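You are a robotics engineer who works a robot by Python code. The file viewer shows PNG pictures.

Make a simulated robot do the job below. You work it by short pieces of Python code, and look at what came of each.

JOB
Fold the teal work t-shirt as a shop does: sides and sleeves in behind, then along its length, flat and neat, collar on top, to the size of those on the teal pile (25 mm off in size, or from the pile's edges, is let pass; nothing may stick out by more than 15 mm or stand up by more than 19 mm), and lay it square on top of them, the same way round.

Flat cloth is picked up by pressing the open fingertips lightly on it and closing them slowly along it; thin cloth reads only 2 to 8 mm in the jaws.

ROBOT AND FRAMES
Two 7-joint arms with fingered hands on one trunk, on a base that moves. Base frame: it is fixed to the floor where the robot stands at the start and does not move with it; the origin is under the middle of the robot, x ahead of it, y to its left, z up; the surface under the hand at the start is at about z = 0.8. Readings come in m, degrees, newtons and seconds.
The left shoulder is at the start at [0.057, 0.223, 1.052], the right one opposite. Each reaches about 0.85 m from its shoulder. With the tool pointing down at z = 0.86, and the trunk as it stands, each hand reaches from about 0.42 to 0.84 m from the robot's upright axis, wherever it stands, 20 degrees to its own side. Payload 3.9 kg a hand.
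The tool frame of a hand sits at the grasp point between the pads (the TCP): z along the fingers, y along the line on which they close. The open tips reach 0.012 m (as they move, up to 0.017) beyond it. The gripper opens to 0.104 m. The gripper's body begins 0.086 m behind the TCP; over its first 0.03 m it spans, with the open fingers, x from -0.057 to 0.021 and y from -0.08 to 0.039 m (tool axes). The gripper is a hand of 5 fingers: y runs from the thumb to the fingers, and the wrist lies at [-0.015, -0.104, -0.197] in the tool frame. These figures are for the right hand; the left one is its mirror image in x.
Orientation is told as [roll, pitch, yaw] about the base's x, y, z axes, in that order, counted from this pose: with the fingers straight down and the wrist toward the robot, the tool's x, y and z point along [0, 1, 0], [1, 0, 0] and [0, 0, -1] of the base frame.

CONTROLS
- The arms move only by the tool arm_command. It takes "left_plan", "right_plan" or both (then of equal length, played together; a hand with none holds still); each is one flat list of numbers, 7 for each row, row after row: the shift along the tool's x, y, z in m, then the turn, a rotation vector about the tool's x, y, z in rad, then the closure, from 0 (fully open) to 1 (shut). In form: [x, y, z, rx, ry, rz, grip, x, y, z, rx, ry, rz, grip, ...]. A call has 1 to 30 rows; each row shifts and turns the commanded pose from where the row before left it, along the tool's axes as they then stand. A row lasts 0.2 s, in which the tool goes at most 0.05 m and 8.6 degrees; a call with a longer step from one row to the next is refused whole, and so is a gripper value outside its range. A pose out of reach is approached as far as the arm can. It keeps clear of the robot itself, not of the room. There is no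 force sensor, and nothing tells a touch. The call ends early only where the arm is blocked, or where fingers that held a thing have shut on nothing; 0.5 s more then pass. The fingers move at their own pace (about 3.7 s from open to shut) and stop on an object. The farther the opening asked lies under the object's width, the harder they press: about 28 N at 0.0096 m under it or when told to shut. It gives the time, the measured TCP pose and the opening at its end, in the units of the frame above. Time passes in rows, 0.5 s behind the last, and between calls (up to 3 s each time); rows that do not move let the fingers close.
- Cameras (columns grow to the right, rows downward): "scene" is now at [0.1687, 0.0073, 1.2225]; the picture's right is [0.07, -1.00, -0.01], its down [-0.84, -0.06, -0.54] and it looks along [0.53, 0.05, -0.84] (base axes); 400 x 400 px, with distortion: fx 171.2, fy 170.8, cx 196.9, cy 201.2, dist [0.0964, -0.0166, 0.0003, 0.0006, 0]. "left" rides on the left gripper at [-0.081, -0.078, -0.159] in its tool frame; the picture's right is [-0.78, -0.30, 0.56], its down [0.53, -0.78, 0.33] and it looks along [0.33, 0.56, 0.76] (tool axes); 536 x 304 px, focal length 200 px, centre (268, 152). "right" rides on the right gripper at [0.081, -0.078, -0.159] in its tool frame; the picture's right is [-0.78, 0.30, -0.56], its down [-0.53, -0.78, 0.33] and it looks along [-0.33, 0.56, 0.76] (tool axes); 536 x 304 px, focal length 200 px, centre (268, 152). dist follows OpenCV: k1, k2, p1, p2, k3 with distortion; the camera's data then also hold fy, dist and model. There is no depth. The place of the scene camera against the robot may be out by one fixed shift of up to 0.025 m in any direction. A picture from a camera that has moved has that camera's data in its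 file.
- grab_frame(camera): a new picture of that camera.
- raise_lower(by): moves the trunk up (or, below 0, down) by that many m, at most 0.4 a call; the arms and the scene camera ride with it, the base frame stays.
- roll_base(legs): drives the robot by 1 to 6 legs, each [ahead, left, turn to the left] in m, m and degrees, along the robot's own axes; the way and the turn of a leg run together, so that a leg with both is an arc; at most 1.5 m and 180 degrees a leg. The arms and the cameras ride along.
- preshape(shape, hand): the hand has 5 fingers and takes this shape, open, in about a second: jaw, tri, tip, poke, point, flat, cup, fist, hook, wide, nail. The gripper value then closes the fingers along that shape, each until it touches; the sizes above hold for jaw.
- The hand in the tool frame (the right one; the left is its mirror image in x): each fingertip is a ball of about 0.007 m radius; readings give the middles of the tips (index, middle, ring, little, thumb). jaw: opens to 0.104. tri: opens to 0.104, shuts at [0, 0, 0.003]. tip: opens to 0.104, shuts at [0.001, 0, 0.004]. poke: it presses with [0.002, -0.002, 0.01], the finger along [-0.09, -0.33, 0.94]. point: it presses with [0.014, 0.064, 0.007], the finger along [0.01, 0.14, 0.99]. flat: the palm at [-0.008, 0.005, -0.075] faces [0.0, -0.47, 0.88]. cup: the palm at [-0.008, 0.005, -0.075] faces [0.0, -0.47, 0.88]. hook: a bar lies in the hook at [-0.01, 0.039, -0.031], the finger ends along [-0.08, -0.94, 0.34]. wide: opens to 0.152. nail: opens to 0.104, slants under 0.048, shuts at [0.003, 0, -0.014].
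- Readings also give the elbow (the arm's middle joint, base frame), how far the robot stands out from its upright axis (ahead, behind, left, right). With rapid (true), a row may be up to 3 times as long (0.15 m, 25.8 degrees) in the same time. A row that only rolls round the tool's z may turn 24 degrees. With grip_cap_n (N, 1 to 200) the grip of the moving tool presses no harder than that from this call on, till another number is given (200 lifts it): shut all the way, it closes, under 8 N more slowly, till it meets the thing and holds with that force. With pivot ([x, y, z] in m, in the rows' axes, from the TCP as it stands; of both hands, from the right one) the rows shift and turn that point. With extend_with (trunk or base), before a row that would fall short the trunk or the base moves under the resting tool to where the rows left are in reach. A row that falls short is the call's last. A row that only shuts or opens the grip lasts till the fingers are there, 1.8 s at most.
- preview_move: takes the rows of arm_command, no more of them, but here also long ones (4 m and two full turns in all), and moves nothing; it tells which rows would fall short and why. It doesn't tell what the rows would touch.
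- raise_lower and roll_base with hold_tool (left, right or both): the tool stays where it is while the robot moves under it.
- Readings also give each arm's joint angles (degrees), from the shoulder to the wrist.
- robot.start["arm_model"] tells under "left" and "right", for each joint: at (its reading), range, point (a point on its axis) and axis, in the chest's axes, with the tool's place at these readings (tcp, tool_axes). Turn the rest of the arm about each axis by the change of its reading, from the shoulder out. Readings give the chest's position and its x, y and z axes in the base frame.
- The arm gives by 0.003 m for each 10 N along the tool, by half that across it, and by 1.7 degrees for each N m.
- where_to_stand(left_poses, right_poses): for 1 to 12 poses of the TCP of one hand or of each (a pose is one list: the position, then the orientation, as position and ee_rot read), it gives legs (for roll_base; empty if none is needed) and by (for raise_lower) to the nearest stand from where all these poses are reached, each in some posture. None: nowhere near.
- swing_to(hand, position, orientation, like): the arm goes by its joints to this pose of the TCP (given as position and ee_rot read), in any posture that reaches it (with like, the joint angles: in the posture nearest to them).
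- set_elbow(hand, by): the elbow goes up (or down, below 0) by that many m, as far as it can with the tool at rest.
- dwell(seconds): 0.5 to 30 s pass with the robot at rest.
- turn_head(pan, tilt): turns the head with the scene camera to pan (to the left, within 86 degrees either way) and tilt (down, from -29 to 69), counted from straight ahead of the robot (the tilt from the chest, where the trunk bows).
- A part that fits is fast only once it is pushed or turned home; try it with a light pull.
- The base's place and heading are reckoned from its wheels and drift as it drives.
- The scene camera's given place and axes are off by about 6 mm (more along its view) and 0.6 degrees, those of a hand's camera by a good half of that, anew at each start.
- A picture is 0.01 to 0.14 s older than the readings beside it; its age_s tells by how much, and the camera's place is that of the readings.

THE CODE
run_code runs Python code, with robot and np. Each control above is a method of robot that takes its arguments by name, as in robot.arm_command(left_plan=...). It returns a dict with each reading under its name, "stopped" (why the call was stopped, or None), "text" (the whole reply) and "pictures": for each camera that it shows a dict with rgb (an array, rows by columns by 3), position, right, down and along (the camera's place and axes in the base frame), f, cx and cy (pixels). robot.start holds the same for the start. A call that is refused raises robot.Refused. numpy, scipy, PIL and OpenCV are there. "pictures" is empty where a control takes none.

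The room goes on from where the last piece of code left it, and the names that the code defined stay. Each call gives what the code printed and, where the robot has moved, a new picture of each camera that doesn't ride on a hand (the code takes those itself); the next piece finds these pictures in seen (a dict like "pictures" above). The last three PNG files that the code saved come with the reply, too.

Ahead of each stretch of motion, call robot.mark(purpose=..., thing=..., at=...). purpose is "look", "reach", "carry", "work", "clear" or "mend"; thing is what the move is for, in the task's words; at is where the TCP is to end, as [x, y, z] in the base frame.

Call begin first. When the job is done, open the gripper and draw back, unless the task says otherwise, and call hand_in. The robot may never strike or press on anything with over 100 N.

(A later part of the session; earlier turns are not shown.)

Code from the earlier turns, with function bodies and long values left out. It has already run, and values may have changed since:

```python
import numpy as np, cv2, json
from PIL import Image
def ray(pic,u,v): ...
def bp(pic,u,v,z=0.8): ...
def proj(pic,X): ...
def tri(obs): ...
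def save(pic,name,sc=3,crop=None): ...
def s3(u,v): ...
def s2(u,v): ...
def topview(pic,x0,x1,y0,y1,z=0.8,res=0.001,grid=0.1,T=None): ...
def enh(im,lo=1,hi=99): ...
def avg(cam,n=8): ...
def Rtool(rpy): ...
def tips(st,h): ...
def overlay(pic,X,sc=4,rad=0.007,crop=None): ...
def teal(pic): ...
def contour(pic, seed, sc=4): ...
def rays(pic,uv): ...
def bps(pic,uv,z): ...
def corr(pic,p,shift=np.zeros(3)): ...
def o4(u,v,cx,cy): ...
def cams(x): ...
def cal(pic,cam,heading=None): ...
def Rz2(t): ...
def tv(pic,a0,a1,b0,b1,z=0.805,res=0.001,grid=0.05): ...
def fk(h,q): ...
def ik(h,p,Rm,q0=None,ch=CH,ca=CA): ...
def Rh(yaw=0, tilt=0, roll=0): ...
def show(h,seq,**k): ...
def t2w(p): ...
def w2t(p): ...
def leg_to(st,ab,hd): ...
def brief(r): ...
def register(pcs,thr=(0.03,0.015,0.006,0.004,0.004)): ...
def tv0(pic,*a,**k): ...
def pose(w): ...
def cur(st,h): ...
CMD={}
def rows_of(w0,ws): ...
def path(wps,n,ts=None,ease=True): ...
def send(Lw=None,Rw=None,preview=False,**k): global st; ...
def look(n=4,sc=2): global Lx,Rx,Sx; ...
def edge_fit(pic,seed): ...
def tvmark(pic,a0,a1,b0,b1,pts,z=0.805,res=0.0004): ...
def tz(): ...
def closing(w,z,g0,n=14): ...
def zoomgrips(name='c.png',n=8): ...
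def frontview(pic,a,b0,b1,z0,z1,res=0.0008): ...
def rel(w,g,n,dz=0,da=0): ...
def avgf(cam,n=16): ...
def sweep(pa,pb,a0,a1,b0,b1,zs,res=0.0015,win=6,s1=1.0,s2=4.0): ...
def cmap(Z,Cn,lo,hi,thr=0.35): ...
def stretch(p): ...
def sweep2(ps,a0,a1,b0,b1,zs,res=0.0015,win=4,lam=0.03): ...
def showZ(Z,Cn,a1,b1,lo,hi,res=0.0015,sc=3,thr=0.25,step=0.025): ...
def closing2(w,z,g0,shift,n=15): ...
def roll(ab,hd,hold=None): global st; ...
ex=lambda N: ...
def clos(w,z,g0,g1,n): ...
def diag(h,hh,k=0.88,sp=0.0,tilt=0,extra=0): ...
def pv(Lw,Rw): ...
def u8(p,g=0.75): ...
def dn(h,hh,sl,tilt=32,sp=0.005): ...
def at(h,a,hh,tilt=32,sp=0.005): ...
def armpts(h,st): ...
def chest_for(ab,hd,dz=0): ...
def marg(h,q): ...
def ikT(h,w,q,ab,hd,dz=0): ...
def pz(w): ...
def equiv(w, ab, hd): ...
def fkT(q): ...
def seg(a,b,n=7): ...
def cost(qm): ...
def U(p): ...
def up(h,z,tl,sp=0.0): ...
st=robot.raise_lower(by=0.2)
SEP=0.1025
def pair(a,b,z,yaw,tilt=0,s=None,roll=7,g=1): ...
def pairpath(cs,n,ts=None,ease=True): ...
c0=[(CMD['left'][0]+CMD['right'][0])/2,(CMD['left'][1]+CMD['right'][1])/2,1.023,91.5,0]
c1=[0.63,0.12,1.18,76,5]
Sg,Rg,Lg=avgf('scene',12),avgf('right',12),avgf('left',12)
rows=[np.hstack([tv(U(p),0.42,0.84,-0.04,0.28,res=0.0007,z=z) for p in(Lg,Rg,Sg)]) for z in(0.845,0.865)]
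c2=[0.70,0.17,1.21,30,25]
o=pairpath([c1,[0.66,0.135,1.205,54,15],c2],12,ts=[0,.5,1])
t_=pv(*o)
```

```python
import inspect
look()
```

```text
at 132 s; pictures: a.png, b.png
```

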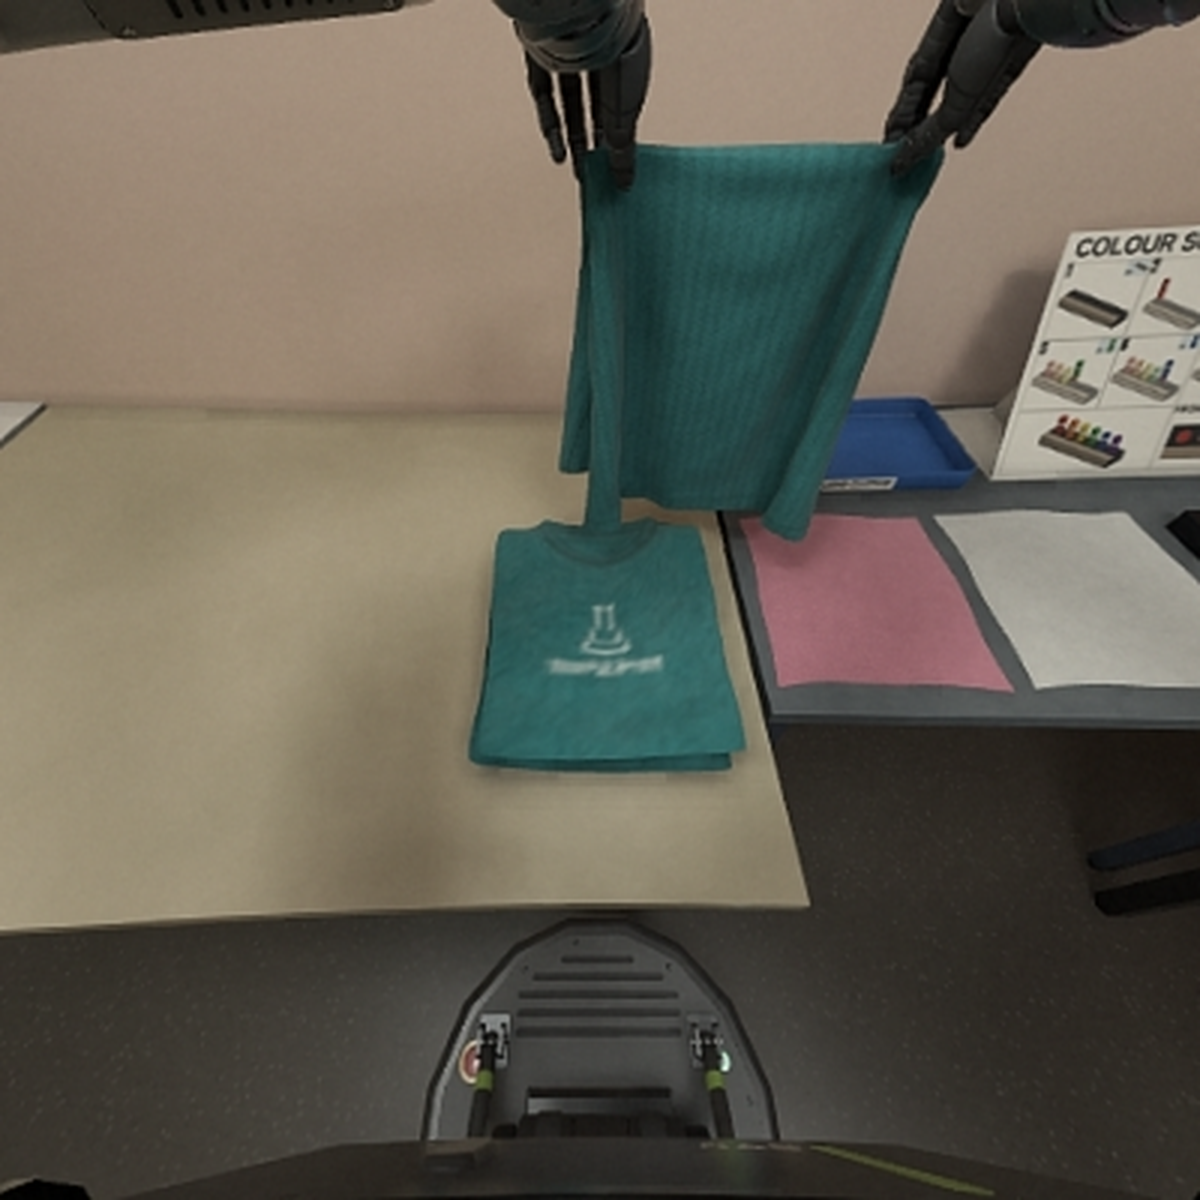

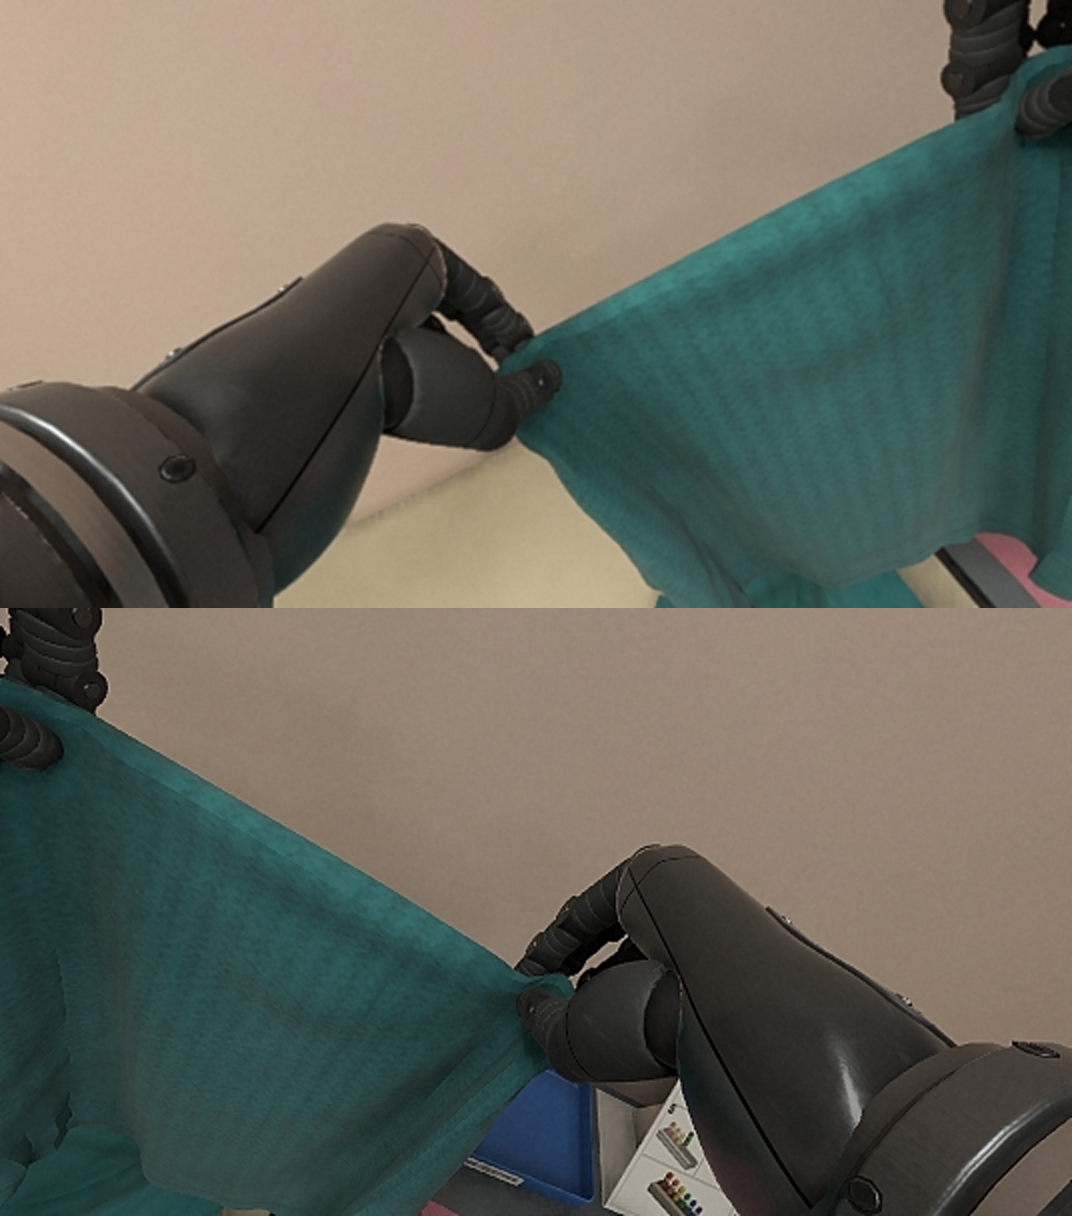

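```python
S0=avgf('scene',24)
S0u=U(S0)
im=tv(S0u,0.2,1.05,-0.65,-0.1,z=0.835,res=0.0008)
Image.fromarray(im).save('a.png')
im=tv(S0u,0.2,1.1,-0.7,0.5,z=0.80,res=0.001)
Image.fromarray(im).save('b.png')
print(S0['position'],w2t(S0['position']))
print(st['text'])
```

```text
[ 0.06439272 -0.41239238  1.33204827] [ 0.17562441 -0.37639851  1.33204827]
time: 129.4
left_position: [0.5417, -0.5744, 1.2117]
left_ee_rot: [-6.9, -25.1, -15.9]
left_finger_gap: 0.0061
left_shape: jaw
left_fingertips: [[-0.0015, 0.013, 0.0041], [0.011, 0.0113, 0.0022], [0.0283, 0.0055, -0.0003], [0.0426, 0.0079, -0.0118], [-0.0057, -0.0035, 0.0014]]
left_joint angles: [124.9, 15.9, -99.6, 82.9, 62.6, -65.1, 78.6]
left_elbow: [0.32, -0.19, 1.316]
right_position: [0.4857, -0.7709, 1.2124]
right_ee_rot: [7.1, -25.1, -16.0]
right_finger_gap: 0.0042
right_shape: jaw
right_fingertips: [[0.0018, 0.0107, 0.0049], [-0.011, 0.014, 0.0041], [-0.0271, 0.0068, 0.0014], [-0.0432, 0.0083, -0.0121], [-0.0045, 0.0003, 0.0002]]
right_joint angles: [109.4, 47.4, -77.2, 93.0, 61.7, -65.8, 50.3]
right_elbow: [0.063, -0.891, 1.22]
trunk travel left (down, up): [-0.267, 0.124]
robot x, y, heading: [-0.0542, -0.3859, -16.5]
stands out: [0.66, 0.38, 0.36, 0.53]
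chest position: [-0.0636, -0.3864, 1.1522]
chest axes: [[0.9578, -0.2813, -0.0587], [0.2819, 0.9594, 0.002], [0.0557, -0.0185, 0.9983]]
head pan, tilt: [0.1, 48.0]
at 132 s; pictures: a.png, b.png
```

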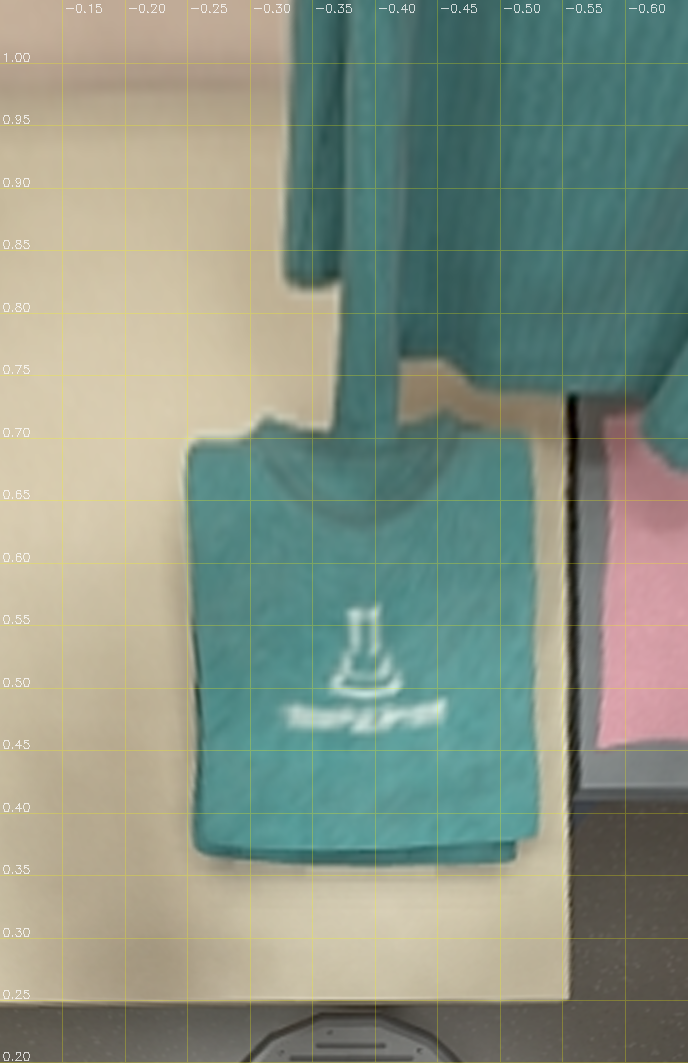

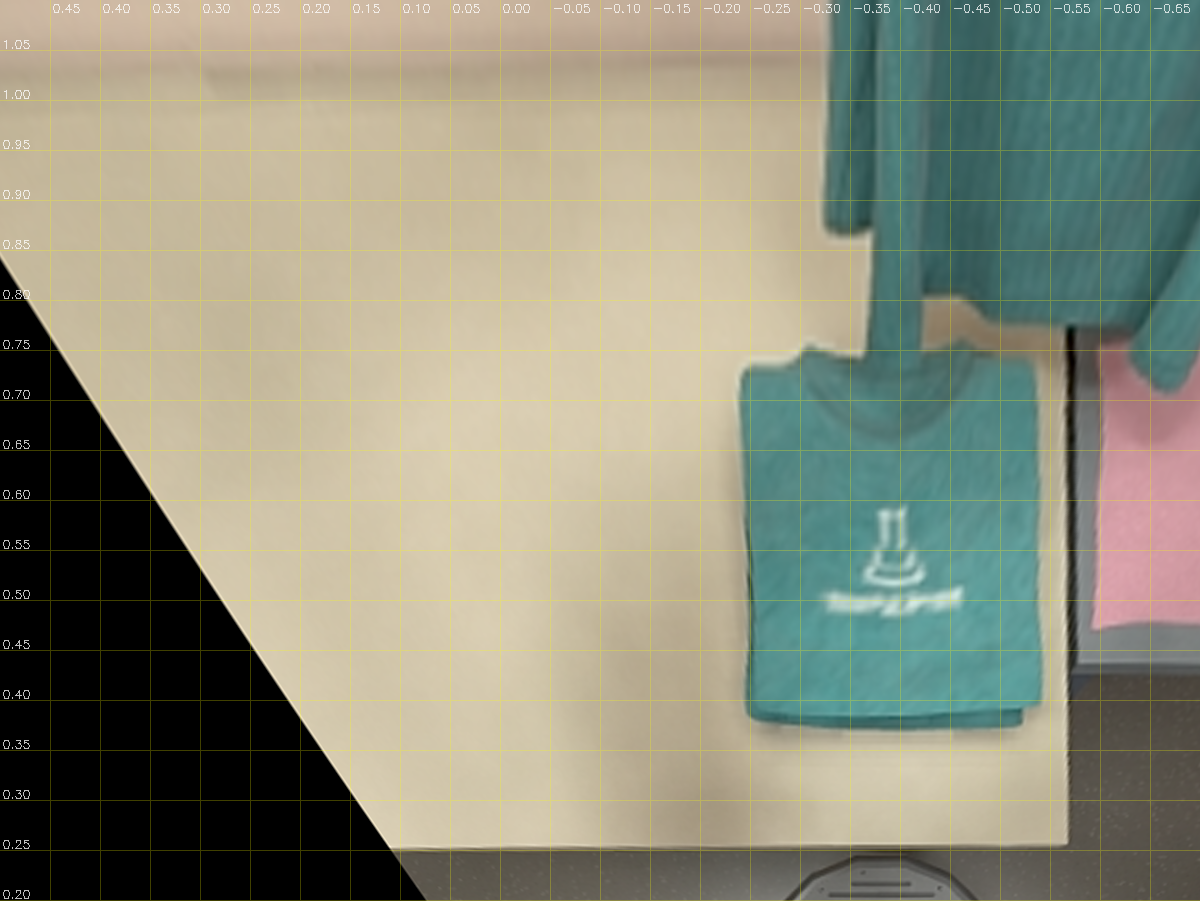

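```python
def enh(p,crop,sc,g=0.7):
    x=p['rgb'][crop[1]:crop[3],crop[0]:crop[2]].astype('f')
    x=cv2.resize(x,None,fx=sc,fy=sc,interpolation=cv2.INTER_CUBIC)
    l=x[...,1]; lo,hi=np.percentile(l,1),np.percentile(l,75)
    return (np.clip((x-lo*0.6)/(hi*1.25-lo*0.6),0,1)*255).astype('uint8')
Image.fromarray(enh(S0,(170,30,330,200),7)).save('a.png')
L0=avgf('left',16);R0=avgf('right',16)
Image.fromarray(np.vstack([enh(L0,(236,120,536,304),4),enh(R0,(0,120,300,304),4)])).save('b.png')
```

```text
at 132 s; pictures: a.png, b.png
```

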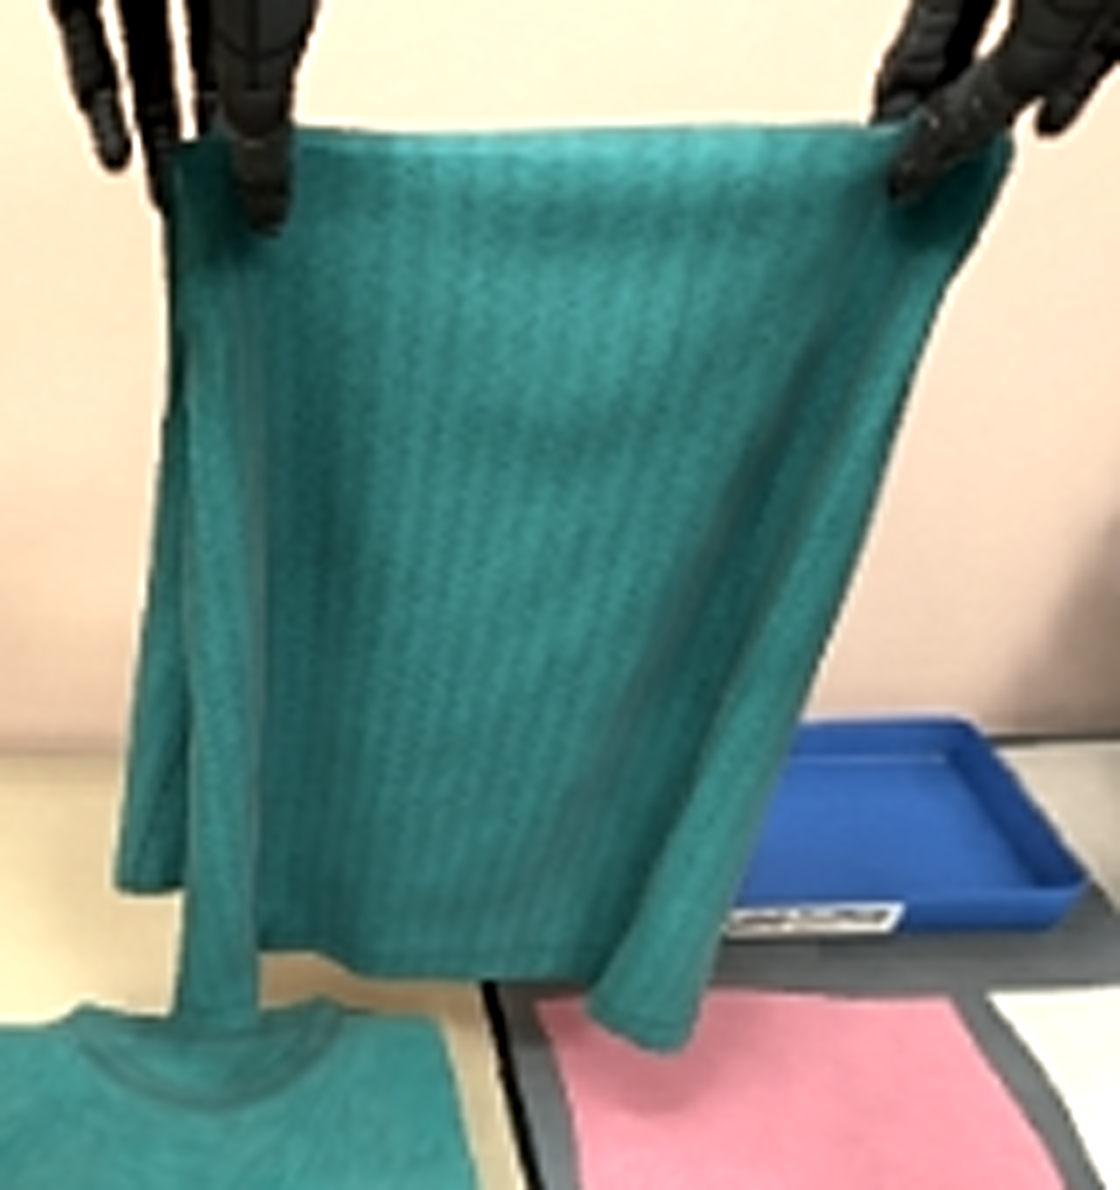

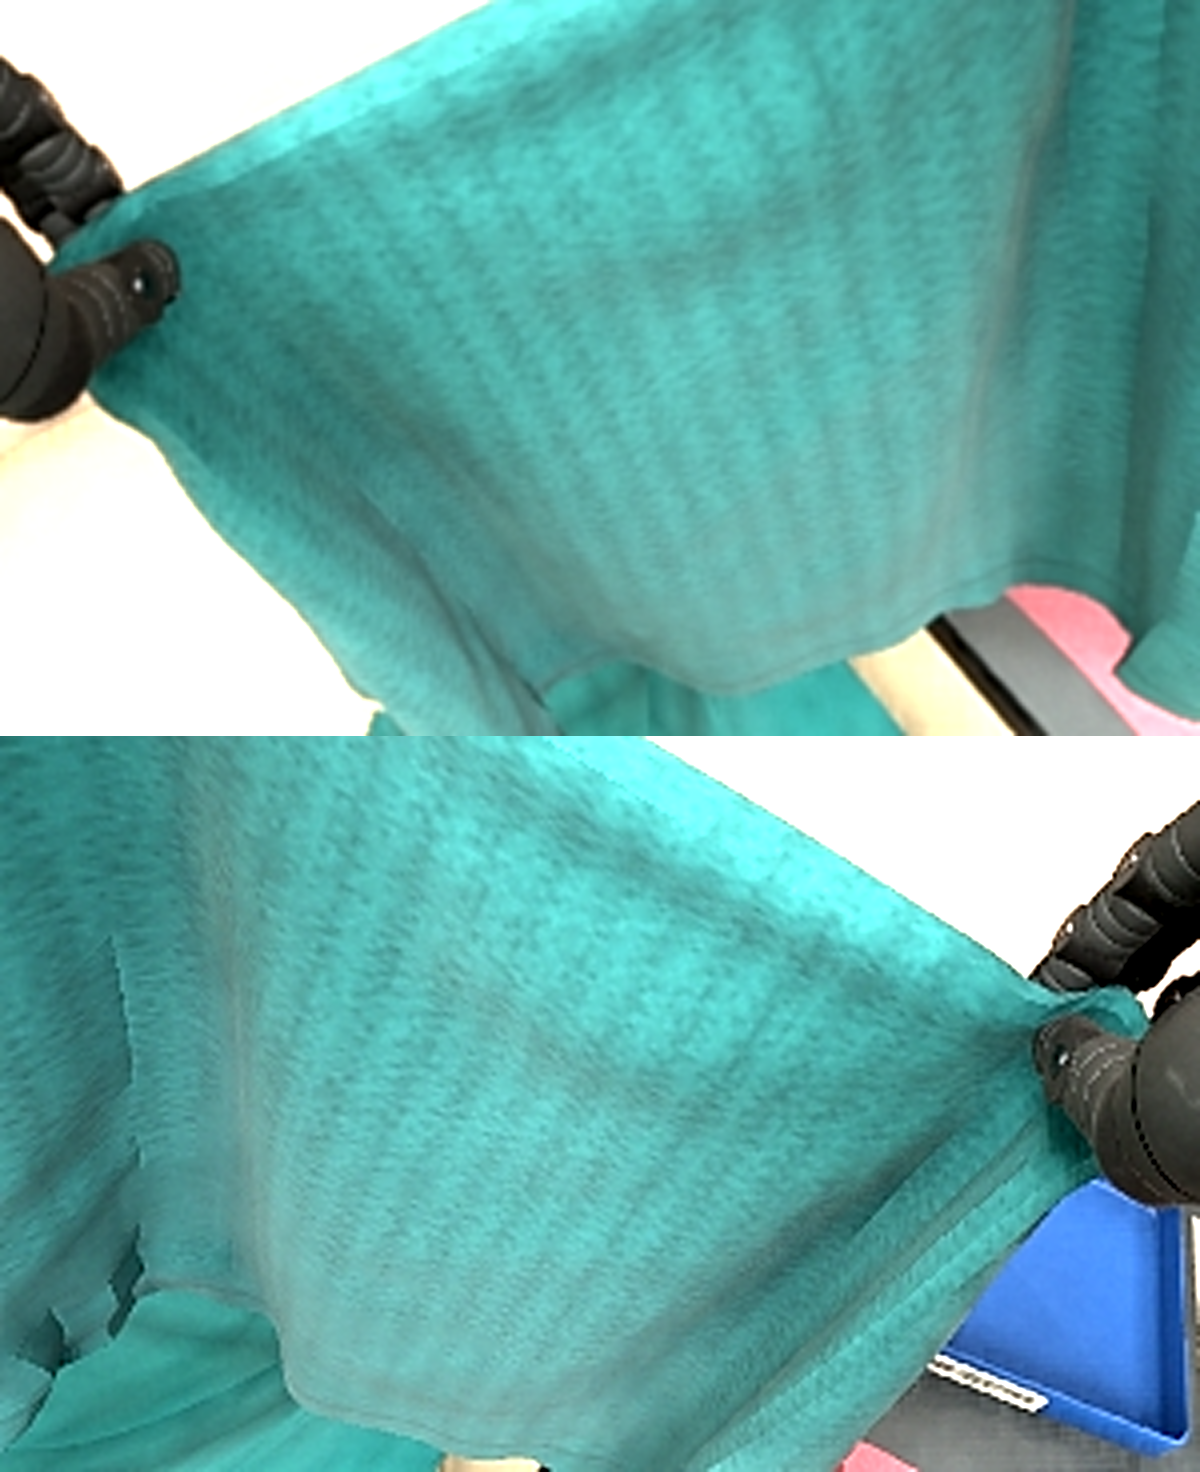

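```python
ims=[tv(U(p),0.55,0.82,-0.70,-0.30,z=0.897,res=0.0007) for p in (S0,L0,R0)]
Image.fromarray(np.vstack(ims)).save('a.png')
c0=[0.680,-0.4987,1.212,0.5,25]
for a_,t_ in((0.86,25),(0.88,25),(0.88,35),(0.90,35),(0.90,45)):
    Lw,Rw=pairpath([c0,[0.80,-0.43,1.20,0.5,(25+t_)/2],[a_,-0.41,1.14,0.5,t_]],14)
    print(a_,t_,pv(Lw,Rw)[:300])
```

```text
Traceback (most recent call last):
  File "code37", line 3, in pv
    a={h+'_plan':rows_of(CMD[h],ws) for h,ws in(('left',Lw),('right',Rw)) if ws is not None}
                 ~~~~~~~^^^^^^^^^^^
  File "code11", line 8, in rows_of
    p,Rm=pose(w0); out=[]
         ~~~~^^^^
  File "code11", line 3, in pose
    def pose(w): return t2w(w[:3]),Rh(w[3]+TH,w[4],w[5])
                                   ~~^^^^^^^^^^^^^^^^^^^
  File "code8", line 22, in Rh
    return Rot.from_euler('xyz',[roll,-tilt,yaw],degrees=True).as_matrix()@R0
           ~~~~~~~~~~~~~~~~~~~~~~~~~~~~~~~~~~~~~~~~~~~~~~~~~~~~~~~~~~~~~~~^~~
ValueError: matmul: Input operand 1 does not have enough dimensions (has 0, gufunc core with signature (n?,k),(k,m?)->(n?,m?) requires 1)
at 132 s; pictures: a.png
```

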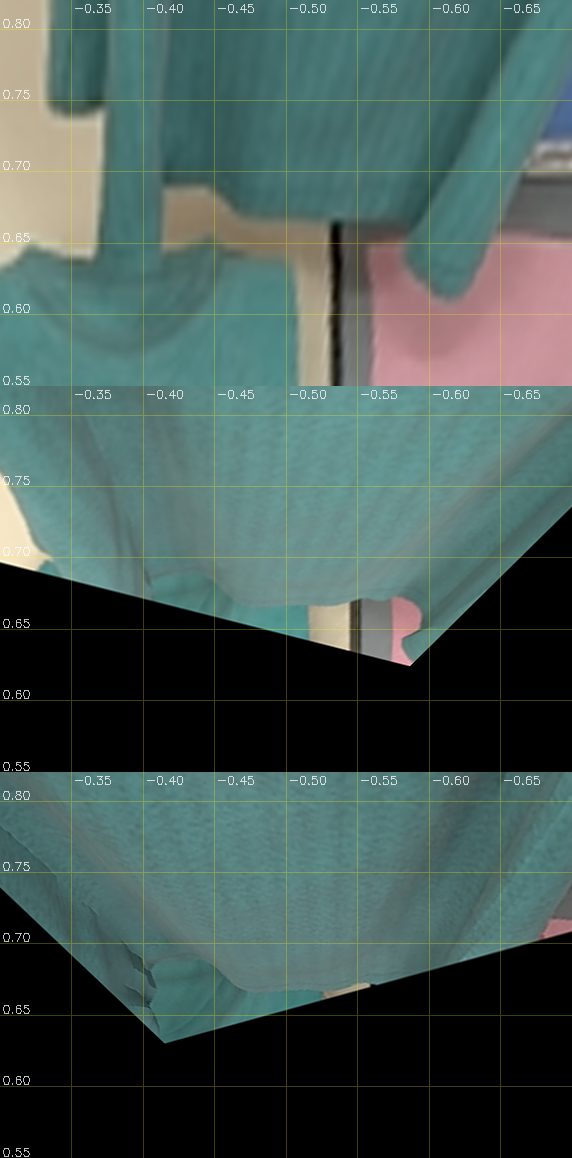

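```python
Rpic0=R0; Lpic0=L0; Spic0=S0
R0=np.array([[0,1,0],[1,0,0],[0,0,-1.]])
import types
fs={k:v for k,v in globals().items() if isinstance(v,types.FunctionType) and v.__code__.co_filename.startswith('code')}
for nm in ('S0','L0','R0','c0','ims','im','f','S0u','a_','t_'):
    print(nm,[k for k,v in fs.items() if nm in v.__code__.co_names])
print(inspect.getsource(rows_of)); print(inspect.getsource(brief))
print(CMD)
c0=[0.680,-0.4987,1.212,0.5,25]
for a_,t_ in((0.86,25),(0.88,25),(0.88,35),(0.90,35),(0.90,45)):
    Lw,Rw=pairpath([c0,[0.80,-0.43,1.20,0.5,(25+t_)/2],[a_,-0.41,1.14,0.5,t_]],14)
    print(a_,t_,pv(Lw,Rw)[:300])
print(np.round(np.array(rows_of(CMD['left'],Lw)).reshape(-1,7),4))
```

```text
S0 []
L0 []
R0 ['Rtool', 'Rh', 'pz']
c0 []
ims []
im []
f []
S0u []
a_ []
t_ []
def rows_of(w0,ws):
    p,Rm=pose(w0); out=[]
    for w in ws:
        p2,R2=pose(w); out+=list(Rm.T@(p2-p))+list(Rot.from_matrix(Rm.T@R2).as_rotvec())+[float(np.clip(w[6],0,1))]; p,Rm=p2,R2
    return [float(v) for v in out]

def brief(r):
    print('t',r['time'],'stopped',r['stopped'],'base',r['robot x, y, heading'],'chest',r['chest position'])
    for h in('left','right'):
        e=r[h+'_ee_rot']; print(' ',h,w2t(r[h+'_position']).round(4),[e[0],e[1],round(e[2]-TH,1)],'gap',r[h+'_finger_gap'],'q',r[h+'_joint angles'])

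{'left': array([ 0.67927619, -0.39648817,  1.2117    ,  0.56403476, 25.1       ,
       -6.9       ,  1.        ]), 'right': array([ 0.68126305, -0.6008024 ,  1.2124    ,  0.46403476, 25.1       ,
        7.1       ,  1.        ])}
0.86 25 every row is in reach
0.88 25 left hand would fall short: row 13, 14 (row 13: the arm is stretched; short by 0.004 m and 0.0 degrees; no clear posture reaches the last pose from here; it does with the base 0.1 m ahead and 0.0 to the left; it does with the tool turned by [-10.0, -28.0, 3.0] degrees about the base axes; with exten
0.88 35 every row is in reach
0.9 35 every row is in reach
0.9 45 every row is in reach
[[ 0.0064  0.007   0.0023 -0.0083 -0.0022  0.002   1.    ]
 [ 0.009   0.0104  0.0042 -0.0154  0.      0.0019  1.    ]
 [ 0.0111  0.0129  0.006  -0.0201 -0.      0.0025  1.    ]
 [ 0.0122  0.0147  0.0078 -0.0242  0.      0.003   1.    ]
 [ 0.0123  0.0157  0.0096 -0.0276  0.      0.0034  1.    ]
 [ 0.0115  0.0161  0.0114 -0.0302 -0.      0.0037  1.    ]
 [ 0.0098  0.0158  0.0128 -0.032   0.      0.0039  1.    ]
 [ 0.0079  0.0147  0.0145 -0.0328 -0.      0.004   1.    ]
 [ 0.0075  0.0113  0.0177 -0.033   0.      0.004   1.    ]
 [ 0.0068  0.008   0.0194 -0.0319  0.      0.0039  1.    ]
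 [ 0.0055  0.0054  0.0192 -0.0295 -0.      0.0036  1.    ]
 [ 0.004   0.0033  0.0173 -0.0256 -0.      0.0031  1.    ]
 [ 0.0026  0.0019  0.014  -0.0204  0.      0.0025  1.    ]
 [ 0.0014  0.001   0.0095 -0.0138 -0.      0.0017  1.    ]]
at 132 s; pictures: scene
```

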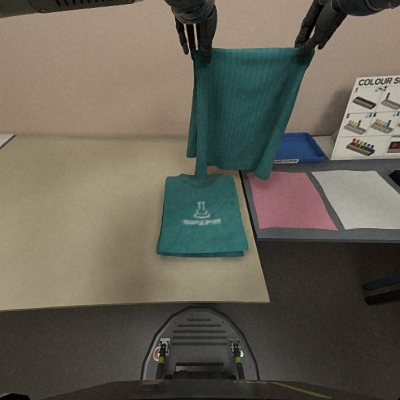

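```python
p_,Rm_=pose(CMD['left']); raw=robot.grab_frame(camera='left')['pictures']['left']
print(p_+Rm_@np.array([-0.081,-0.078,-0.159]),raw['position'])
def pairpath2(cs,n,ts=None,ease=True):
    # c=[a,b,z,yaw,tilt,s,roll]
    P_=path(cs,n,ts,ease); o=[pair(*c) for c in P_]; return np.array([x[0] for x in o]),np.array([x[1] for x in o])
c0=[0.680,-0.4987,1.212,0.5,25,SEP,7]
for a_,t_,r_ in((0.85,25,25),(0.86,30,25),(0.86,30,30),(0.86,35,30)):
    Lw,Rw=pairpath2([c0,[0.78,-0.435,1.205,0.8,(25+t_)/2,SEP,(7+r_)/2],[a_,-0.39,1.17,1.2,t_,SEP,r_]],16)
    print(a_,t_,r_,pv(Lw,Rw)[:400])
for h in('left','right'): print([j['range'] for j in robot.start['arm_model'][h]['joints']] if 'joints' in robot.start['arm_model'][h] else robot.start['arm_model'][h].keys())
```

```text
[ 0.38860371 -0.59453998  1.33036721] [ 0.3896 -0.5939  1.3294]
0.85 25 25 every row is in reach
0.86 30 25 every row is in reach
0.86 30 30 every row is in reach
0.86 35 30 every row is in reach
dict_keys(['at', 'range', 'point', 'axis', 'slides', 'tcp', 'tool_axes'])
dict_keys(['at', 'range', 'point', 'axis', 'slides', 'tcp', 'tool_axes'])
at 132 s; pictures: scene
```

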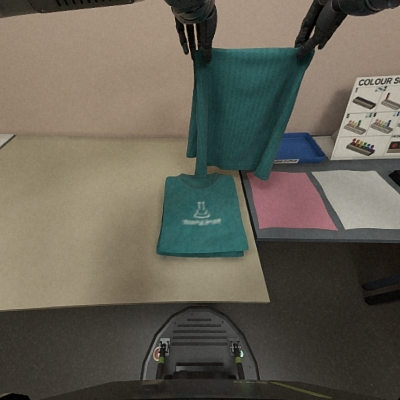

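```python
c1=[0.845,-0.39,1.17,1.2,25,SEP,27]
Lw,Rw=pairpath2([c0,[0.775,-0.435,1.203,0.8,25,SEP,17],c1],16)
robot.mark(purpose='carry',thing='folded teal t-shirt to the far edge of the teal pile',at=t2w(c1[:3]).tolist())
send(Lw,Rw)
look()
```

```text
t 135.9 stopped None base [-0.0542, -0.3859, -16.5] chest [-0.0608, -0.3848, 1.1522]
  left [ 0.8439 -0.2858  1.1687] [-27.2, -24.7, np.float64(1.1)] gap 0.0038 q [104.0, 17.5, -84.8, 41.4, 87.3, -36.3, 30.1]
  right [ 0.8489 -0.4897  1.1693] [26.8, -24.8, np.float64(1.4)] gap 0.004 q [99.1, 15.0, -67.5, 36.2, 80.1, -41.9, 19.6]
at 137 s; pictures: scene, a.png, b.png
```

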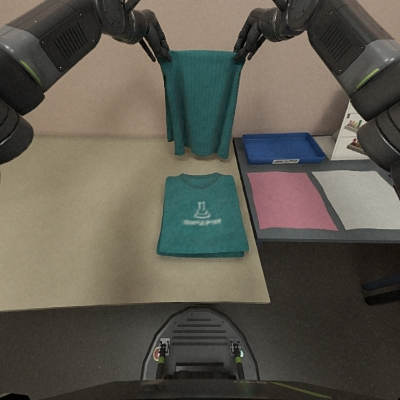

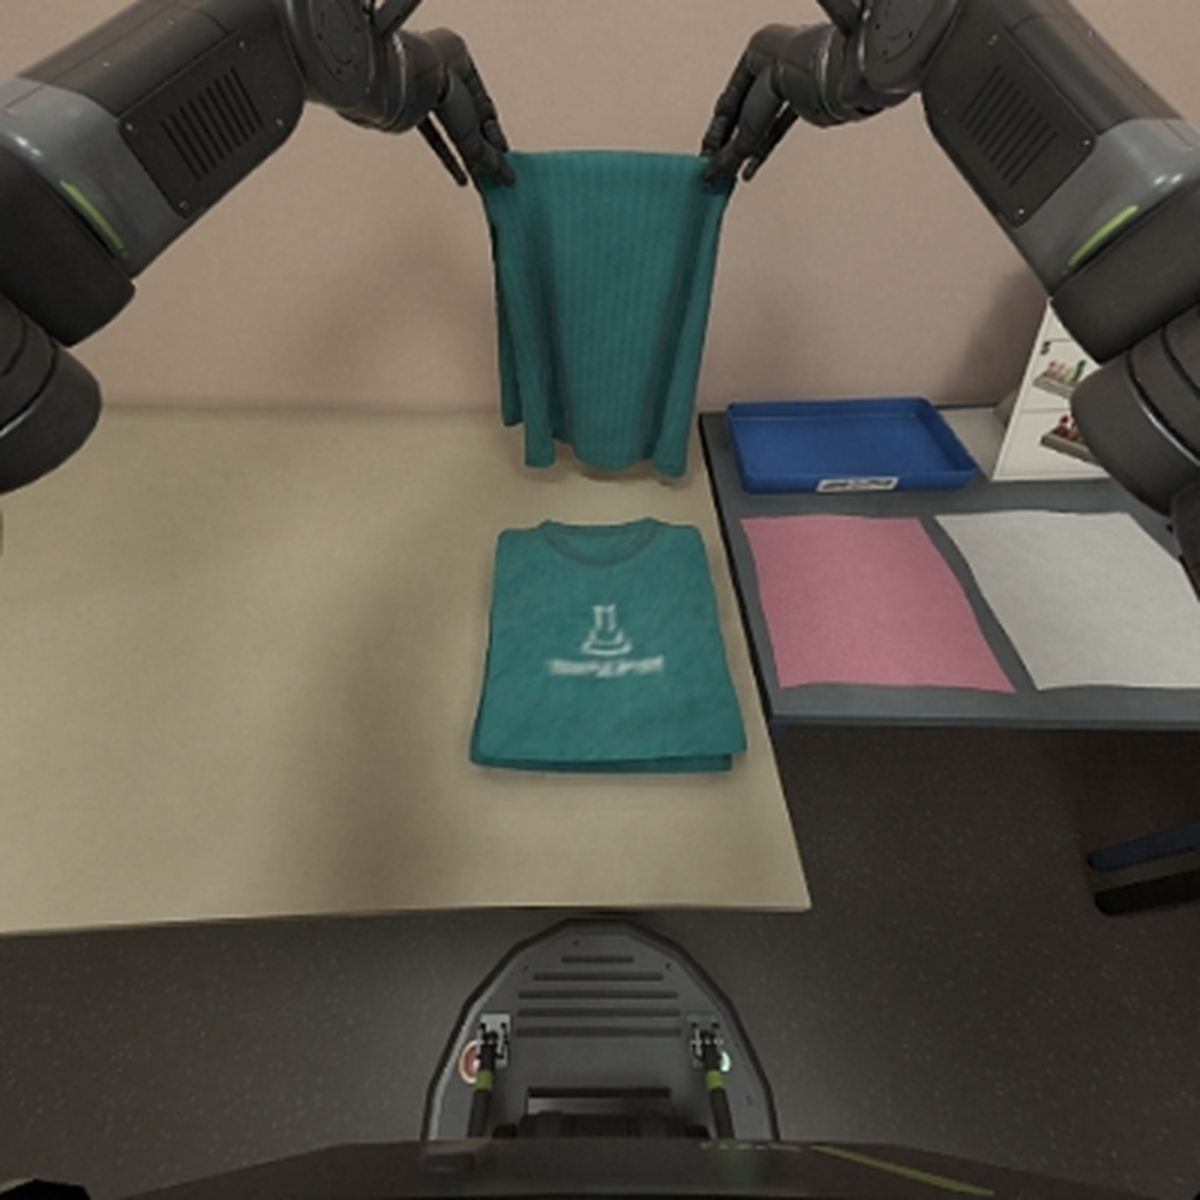

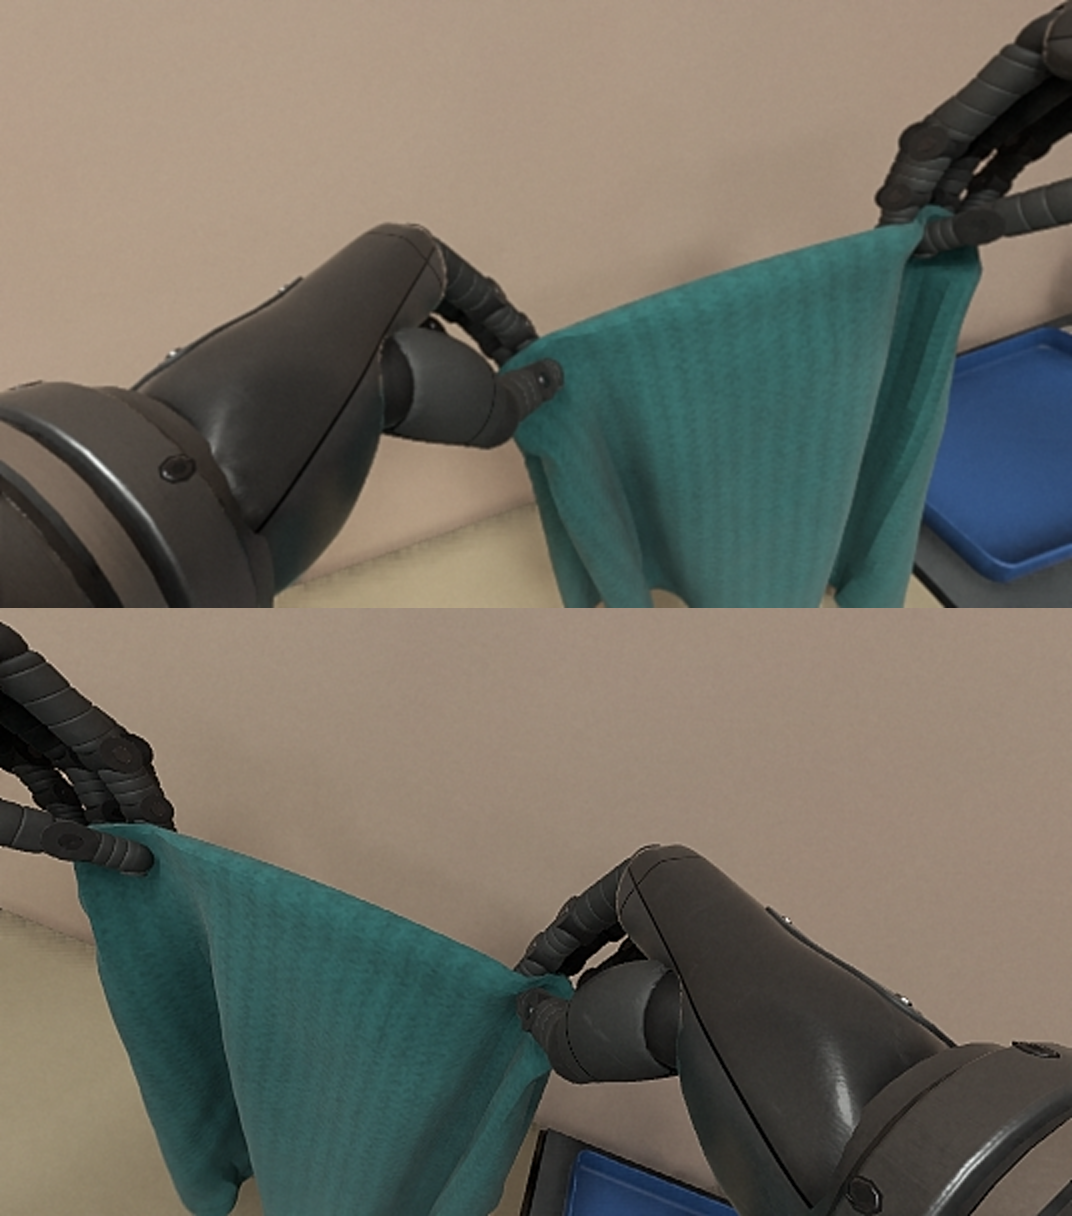

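```python
Sp=avgf('scene',24); Lp=avgf('left',12); Rp=avgf('right',12)
Image.fromarray(enh(Sp,(145,35,260,175),9)).save('a.png')
ims=[tv(U(p),0.72,1.0,-0.58,-0.2,z=0.85,res=0.0007) for p in (Sp,Lp,Rp)]
Image.fromarray(np.vstack(ims)).save('b.png')
Image.fromarray(np.vstack([enh(Lp,(236,90,536,304),3.5),enh(Rp,(0,90,300,304),3.5)])).save('c.png')
```

```text
at 137 s; pictures: a.png, b.png, c.png
```

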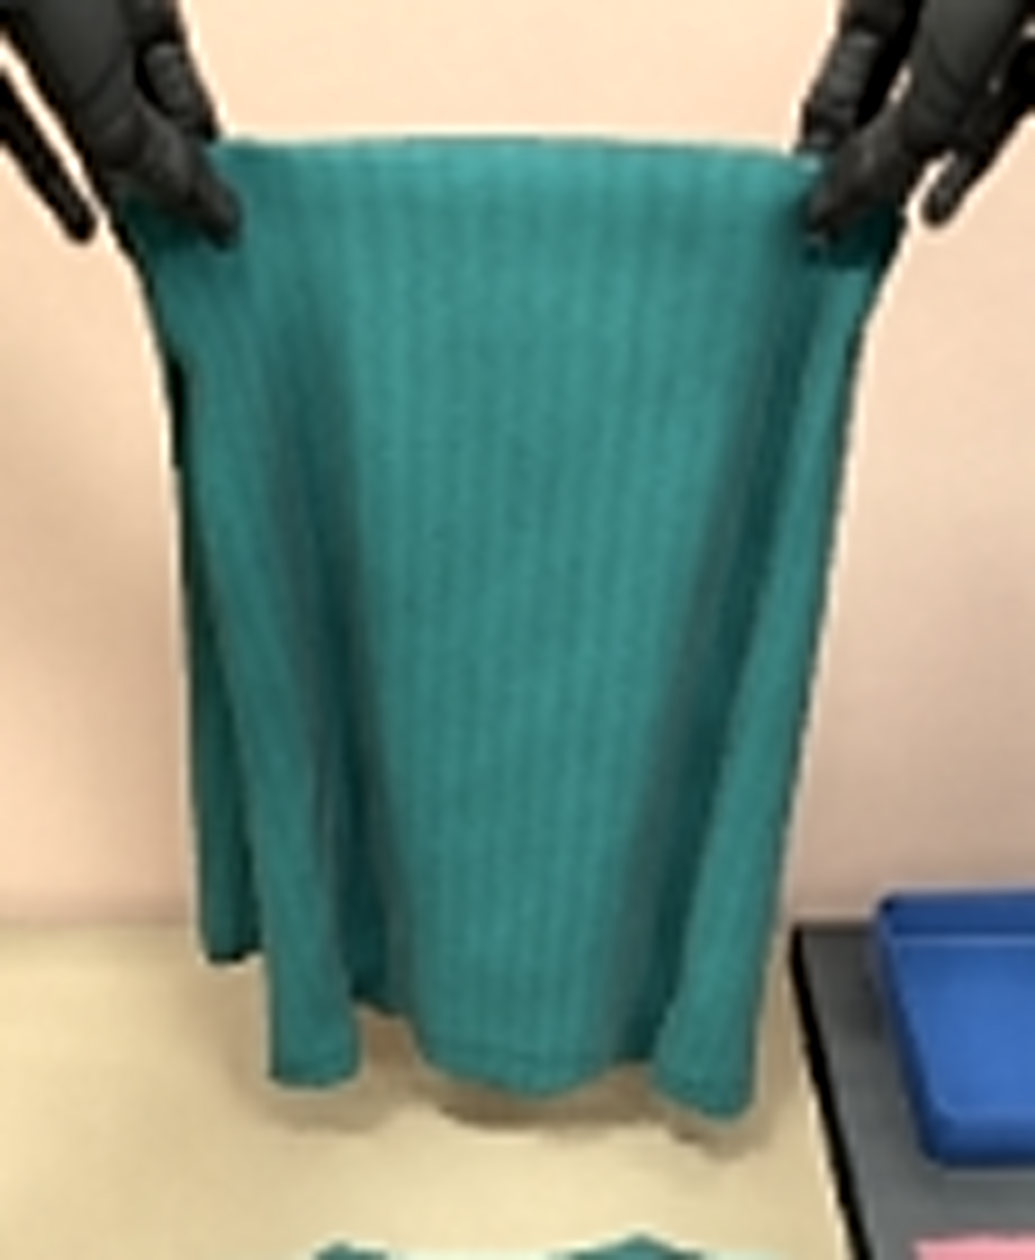

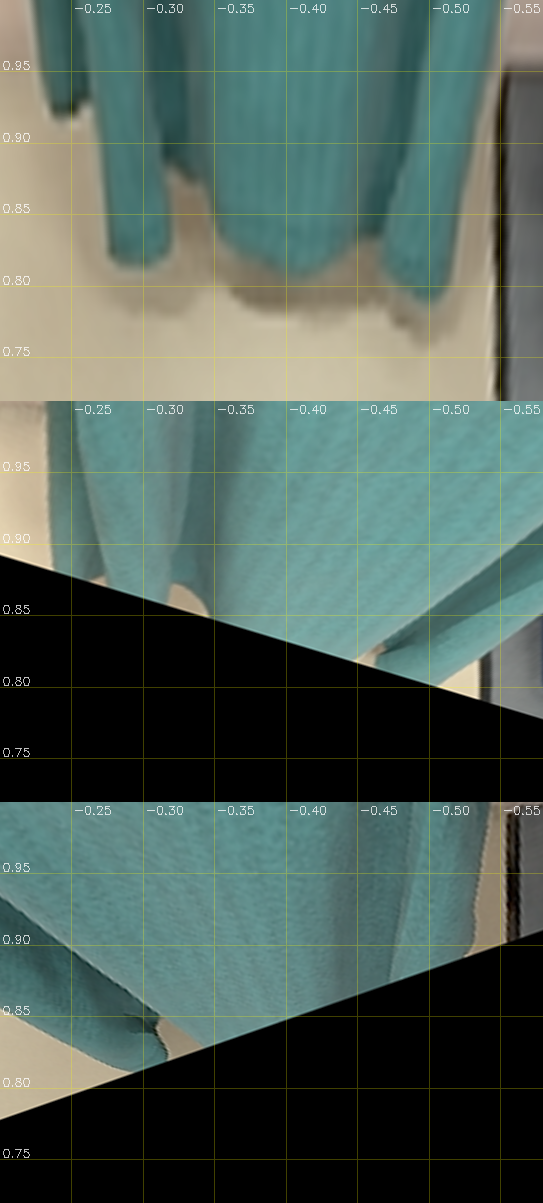

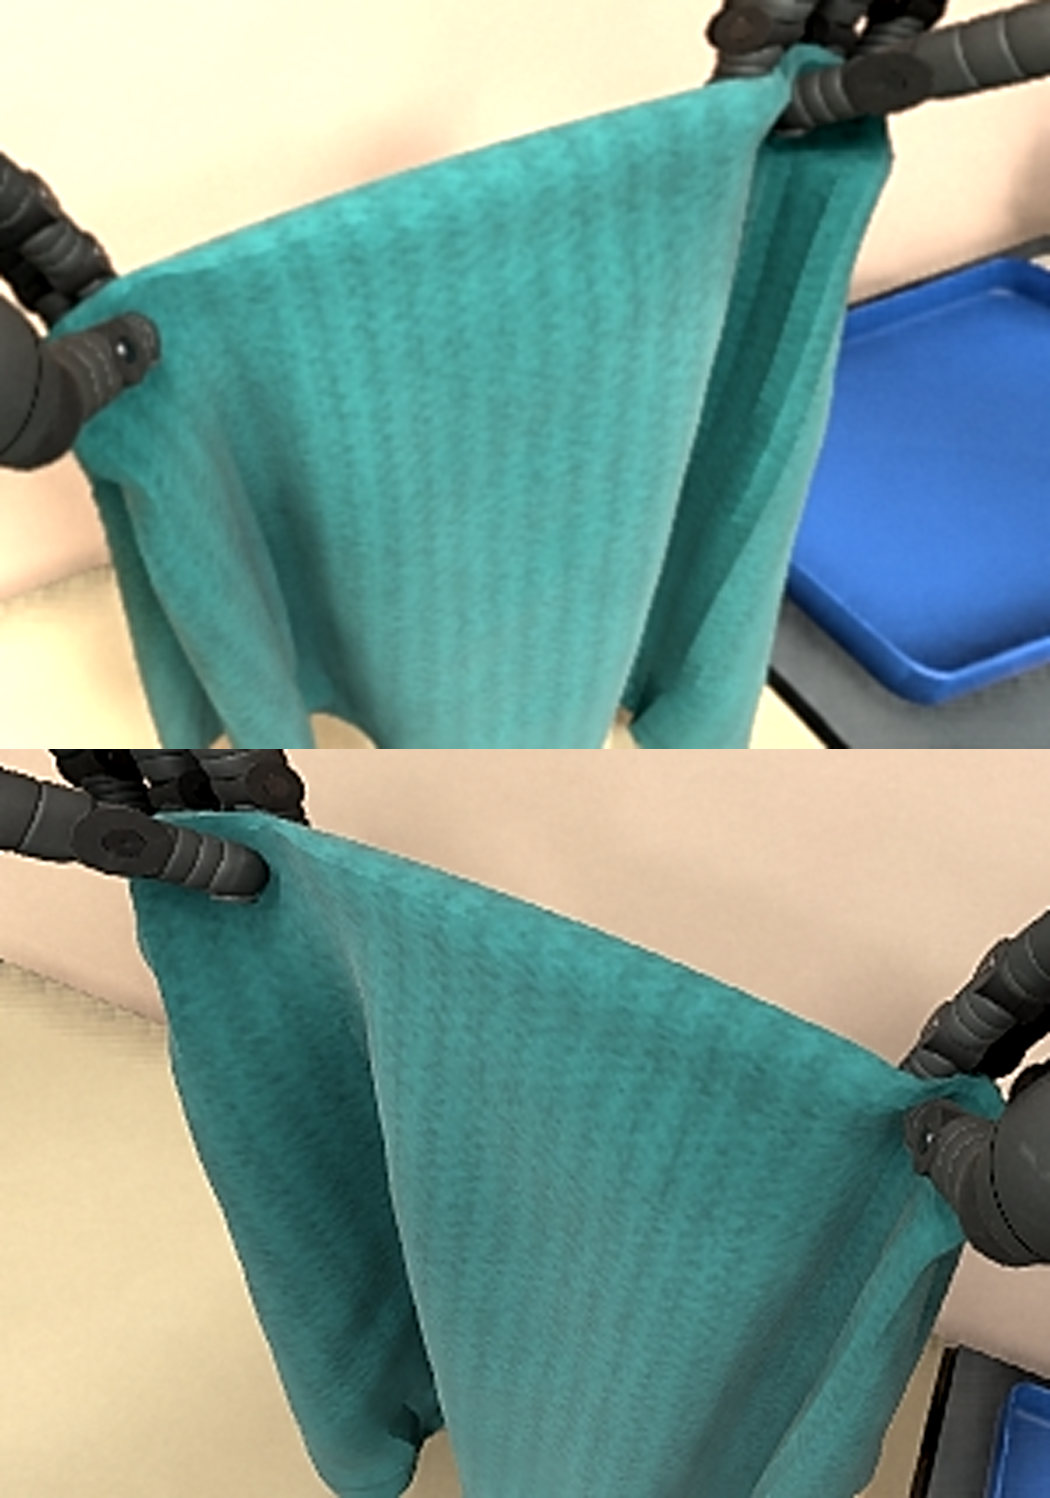

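```python
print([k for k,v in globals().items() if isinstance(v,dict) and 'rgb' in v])
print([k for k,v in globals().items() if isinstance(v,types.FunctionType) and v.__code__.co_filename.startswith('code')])
p0=robot.start['pictures']['scene']; print(p0.keys())
try:
    im=tv(U(cal(p0,'scene',heading=-0.2)),0.15,1.1,-0.65,0.75,z=0.805,res=0.0012)
    Image.fromarray(im).save('a.png')
except Exception as e: print(e)
```

```text
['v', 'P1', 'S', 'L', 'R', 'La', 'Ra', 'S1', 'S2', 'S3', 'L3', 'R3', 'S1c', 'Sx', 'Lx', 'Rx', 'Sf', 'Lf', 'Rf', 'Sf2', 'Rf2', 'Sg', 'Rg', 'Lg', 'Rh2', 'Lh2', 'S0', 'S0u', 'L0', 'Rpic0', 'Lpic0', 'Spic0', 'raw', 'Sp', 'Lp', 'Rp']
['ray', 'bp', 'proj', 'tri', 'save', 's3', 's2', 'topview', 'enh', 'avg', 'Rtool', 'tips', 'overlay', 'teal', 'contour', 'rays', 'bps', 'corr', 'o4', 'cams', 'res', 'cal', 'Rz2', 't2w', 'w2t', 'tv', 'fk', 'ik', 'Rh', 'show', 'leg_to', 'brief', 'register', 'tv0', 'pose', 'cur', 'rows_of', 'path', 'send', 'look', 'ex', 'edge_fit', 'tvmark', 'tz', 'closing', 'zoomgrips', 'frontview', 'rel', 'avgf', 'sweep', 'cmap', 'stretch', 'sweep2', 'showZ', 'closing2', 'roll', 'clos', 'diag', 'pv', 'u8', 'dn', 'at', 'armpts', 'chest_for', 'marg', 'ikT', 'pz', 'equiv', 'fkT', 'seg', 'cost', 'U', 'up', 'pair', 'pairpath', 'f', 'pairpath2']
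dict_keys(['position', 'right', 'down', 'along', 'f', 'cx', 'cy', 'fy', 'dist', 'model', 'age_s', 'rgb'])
at 137 s; pictures: a.png
```

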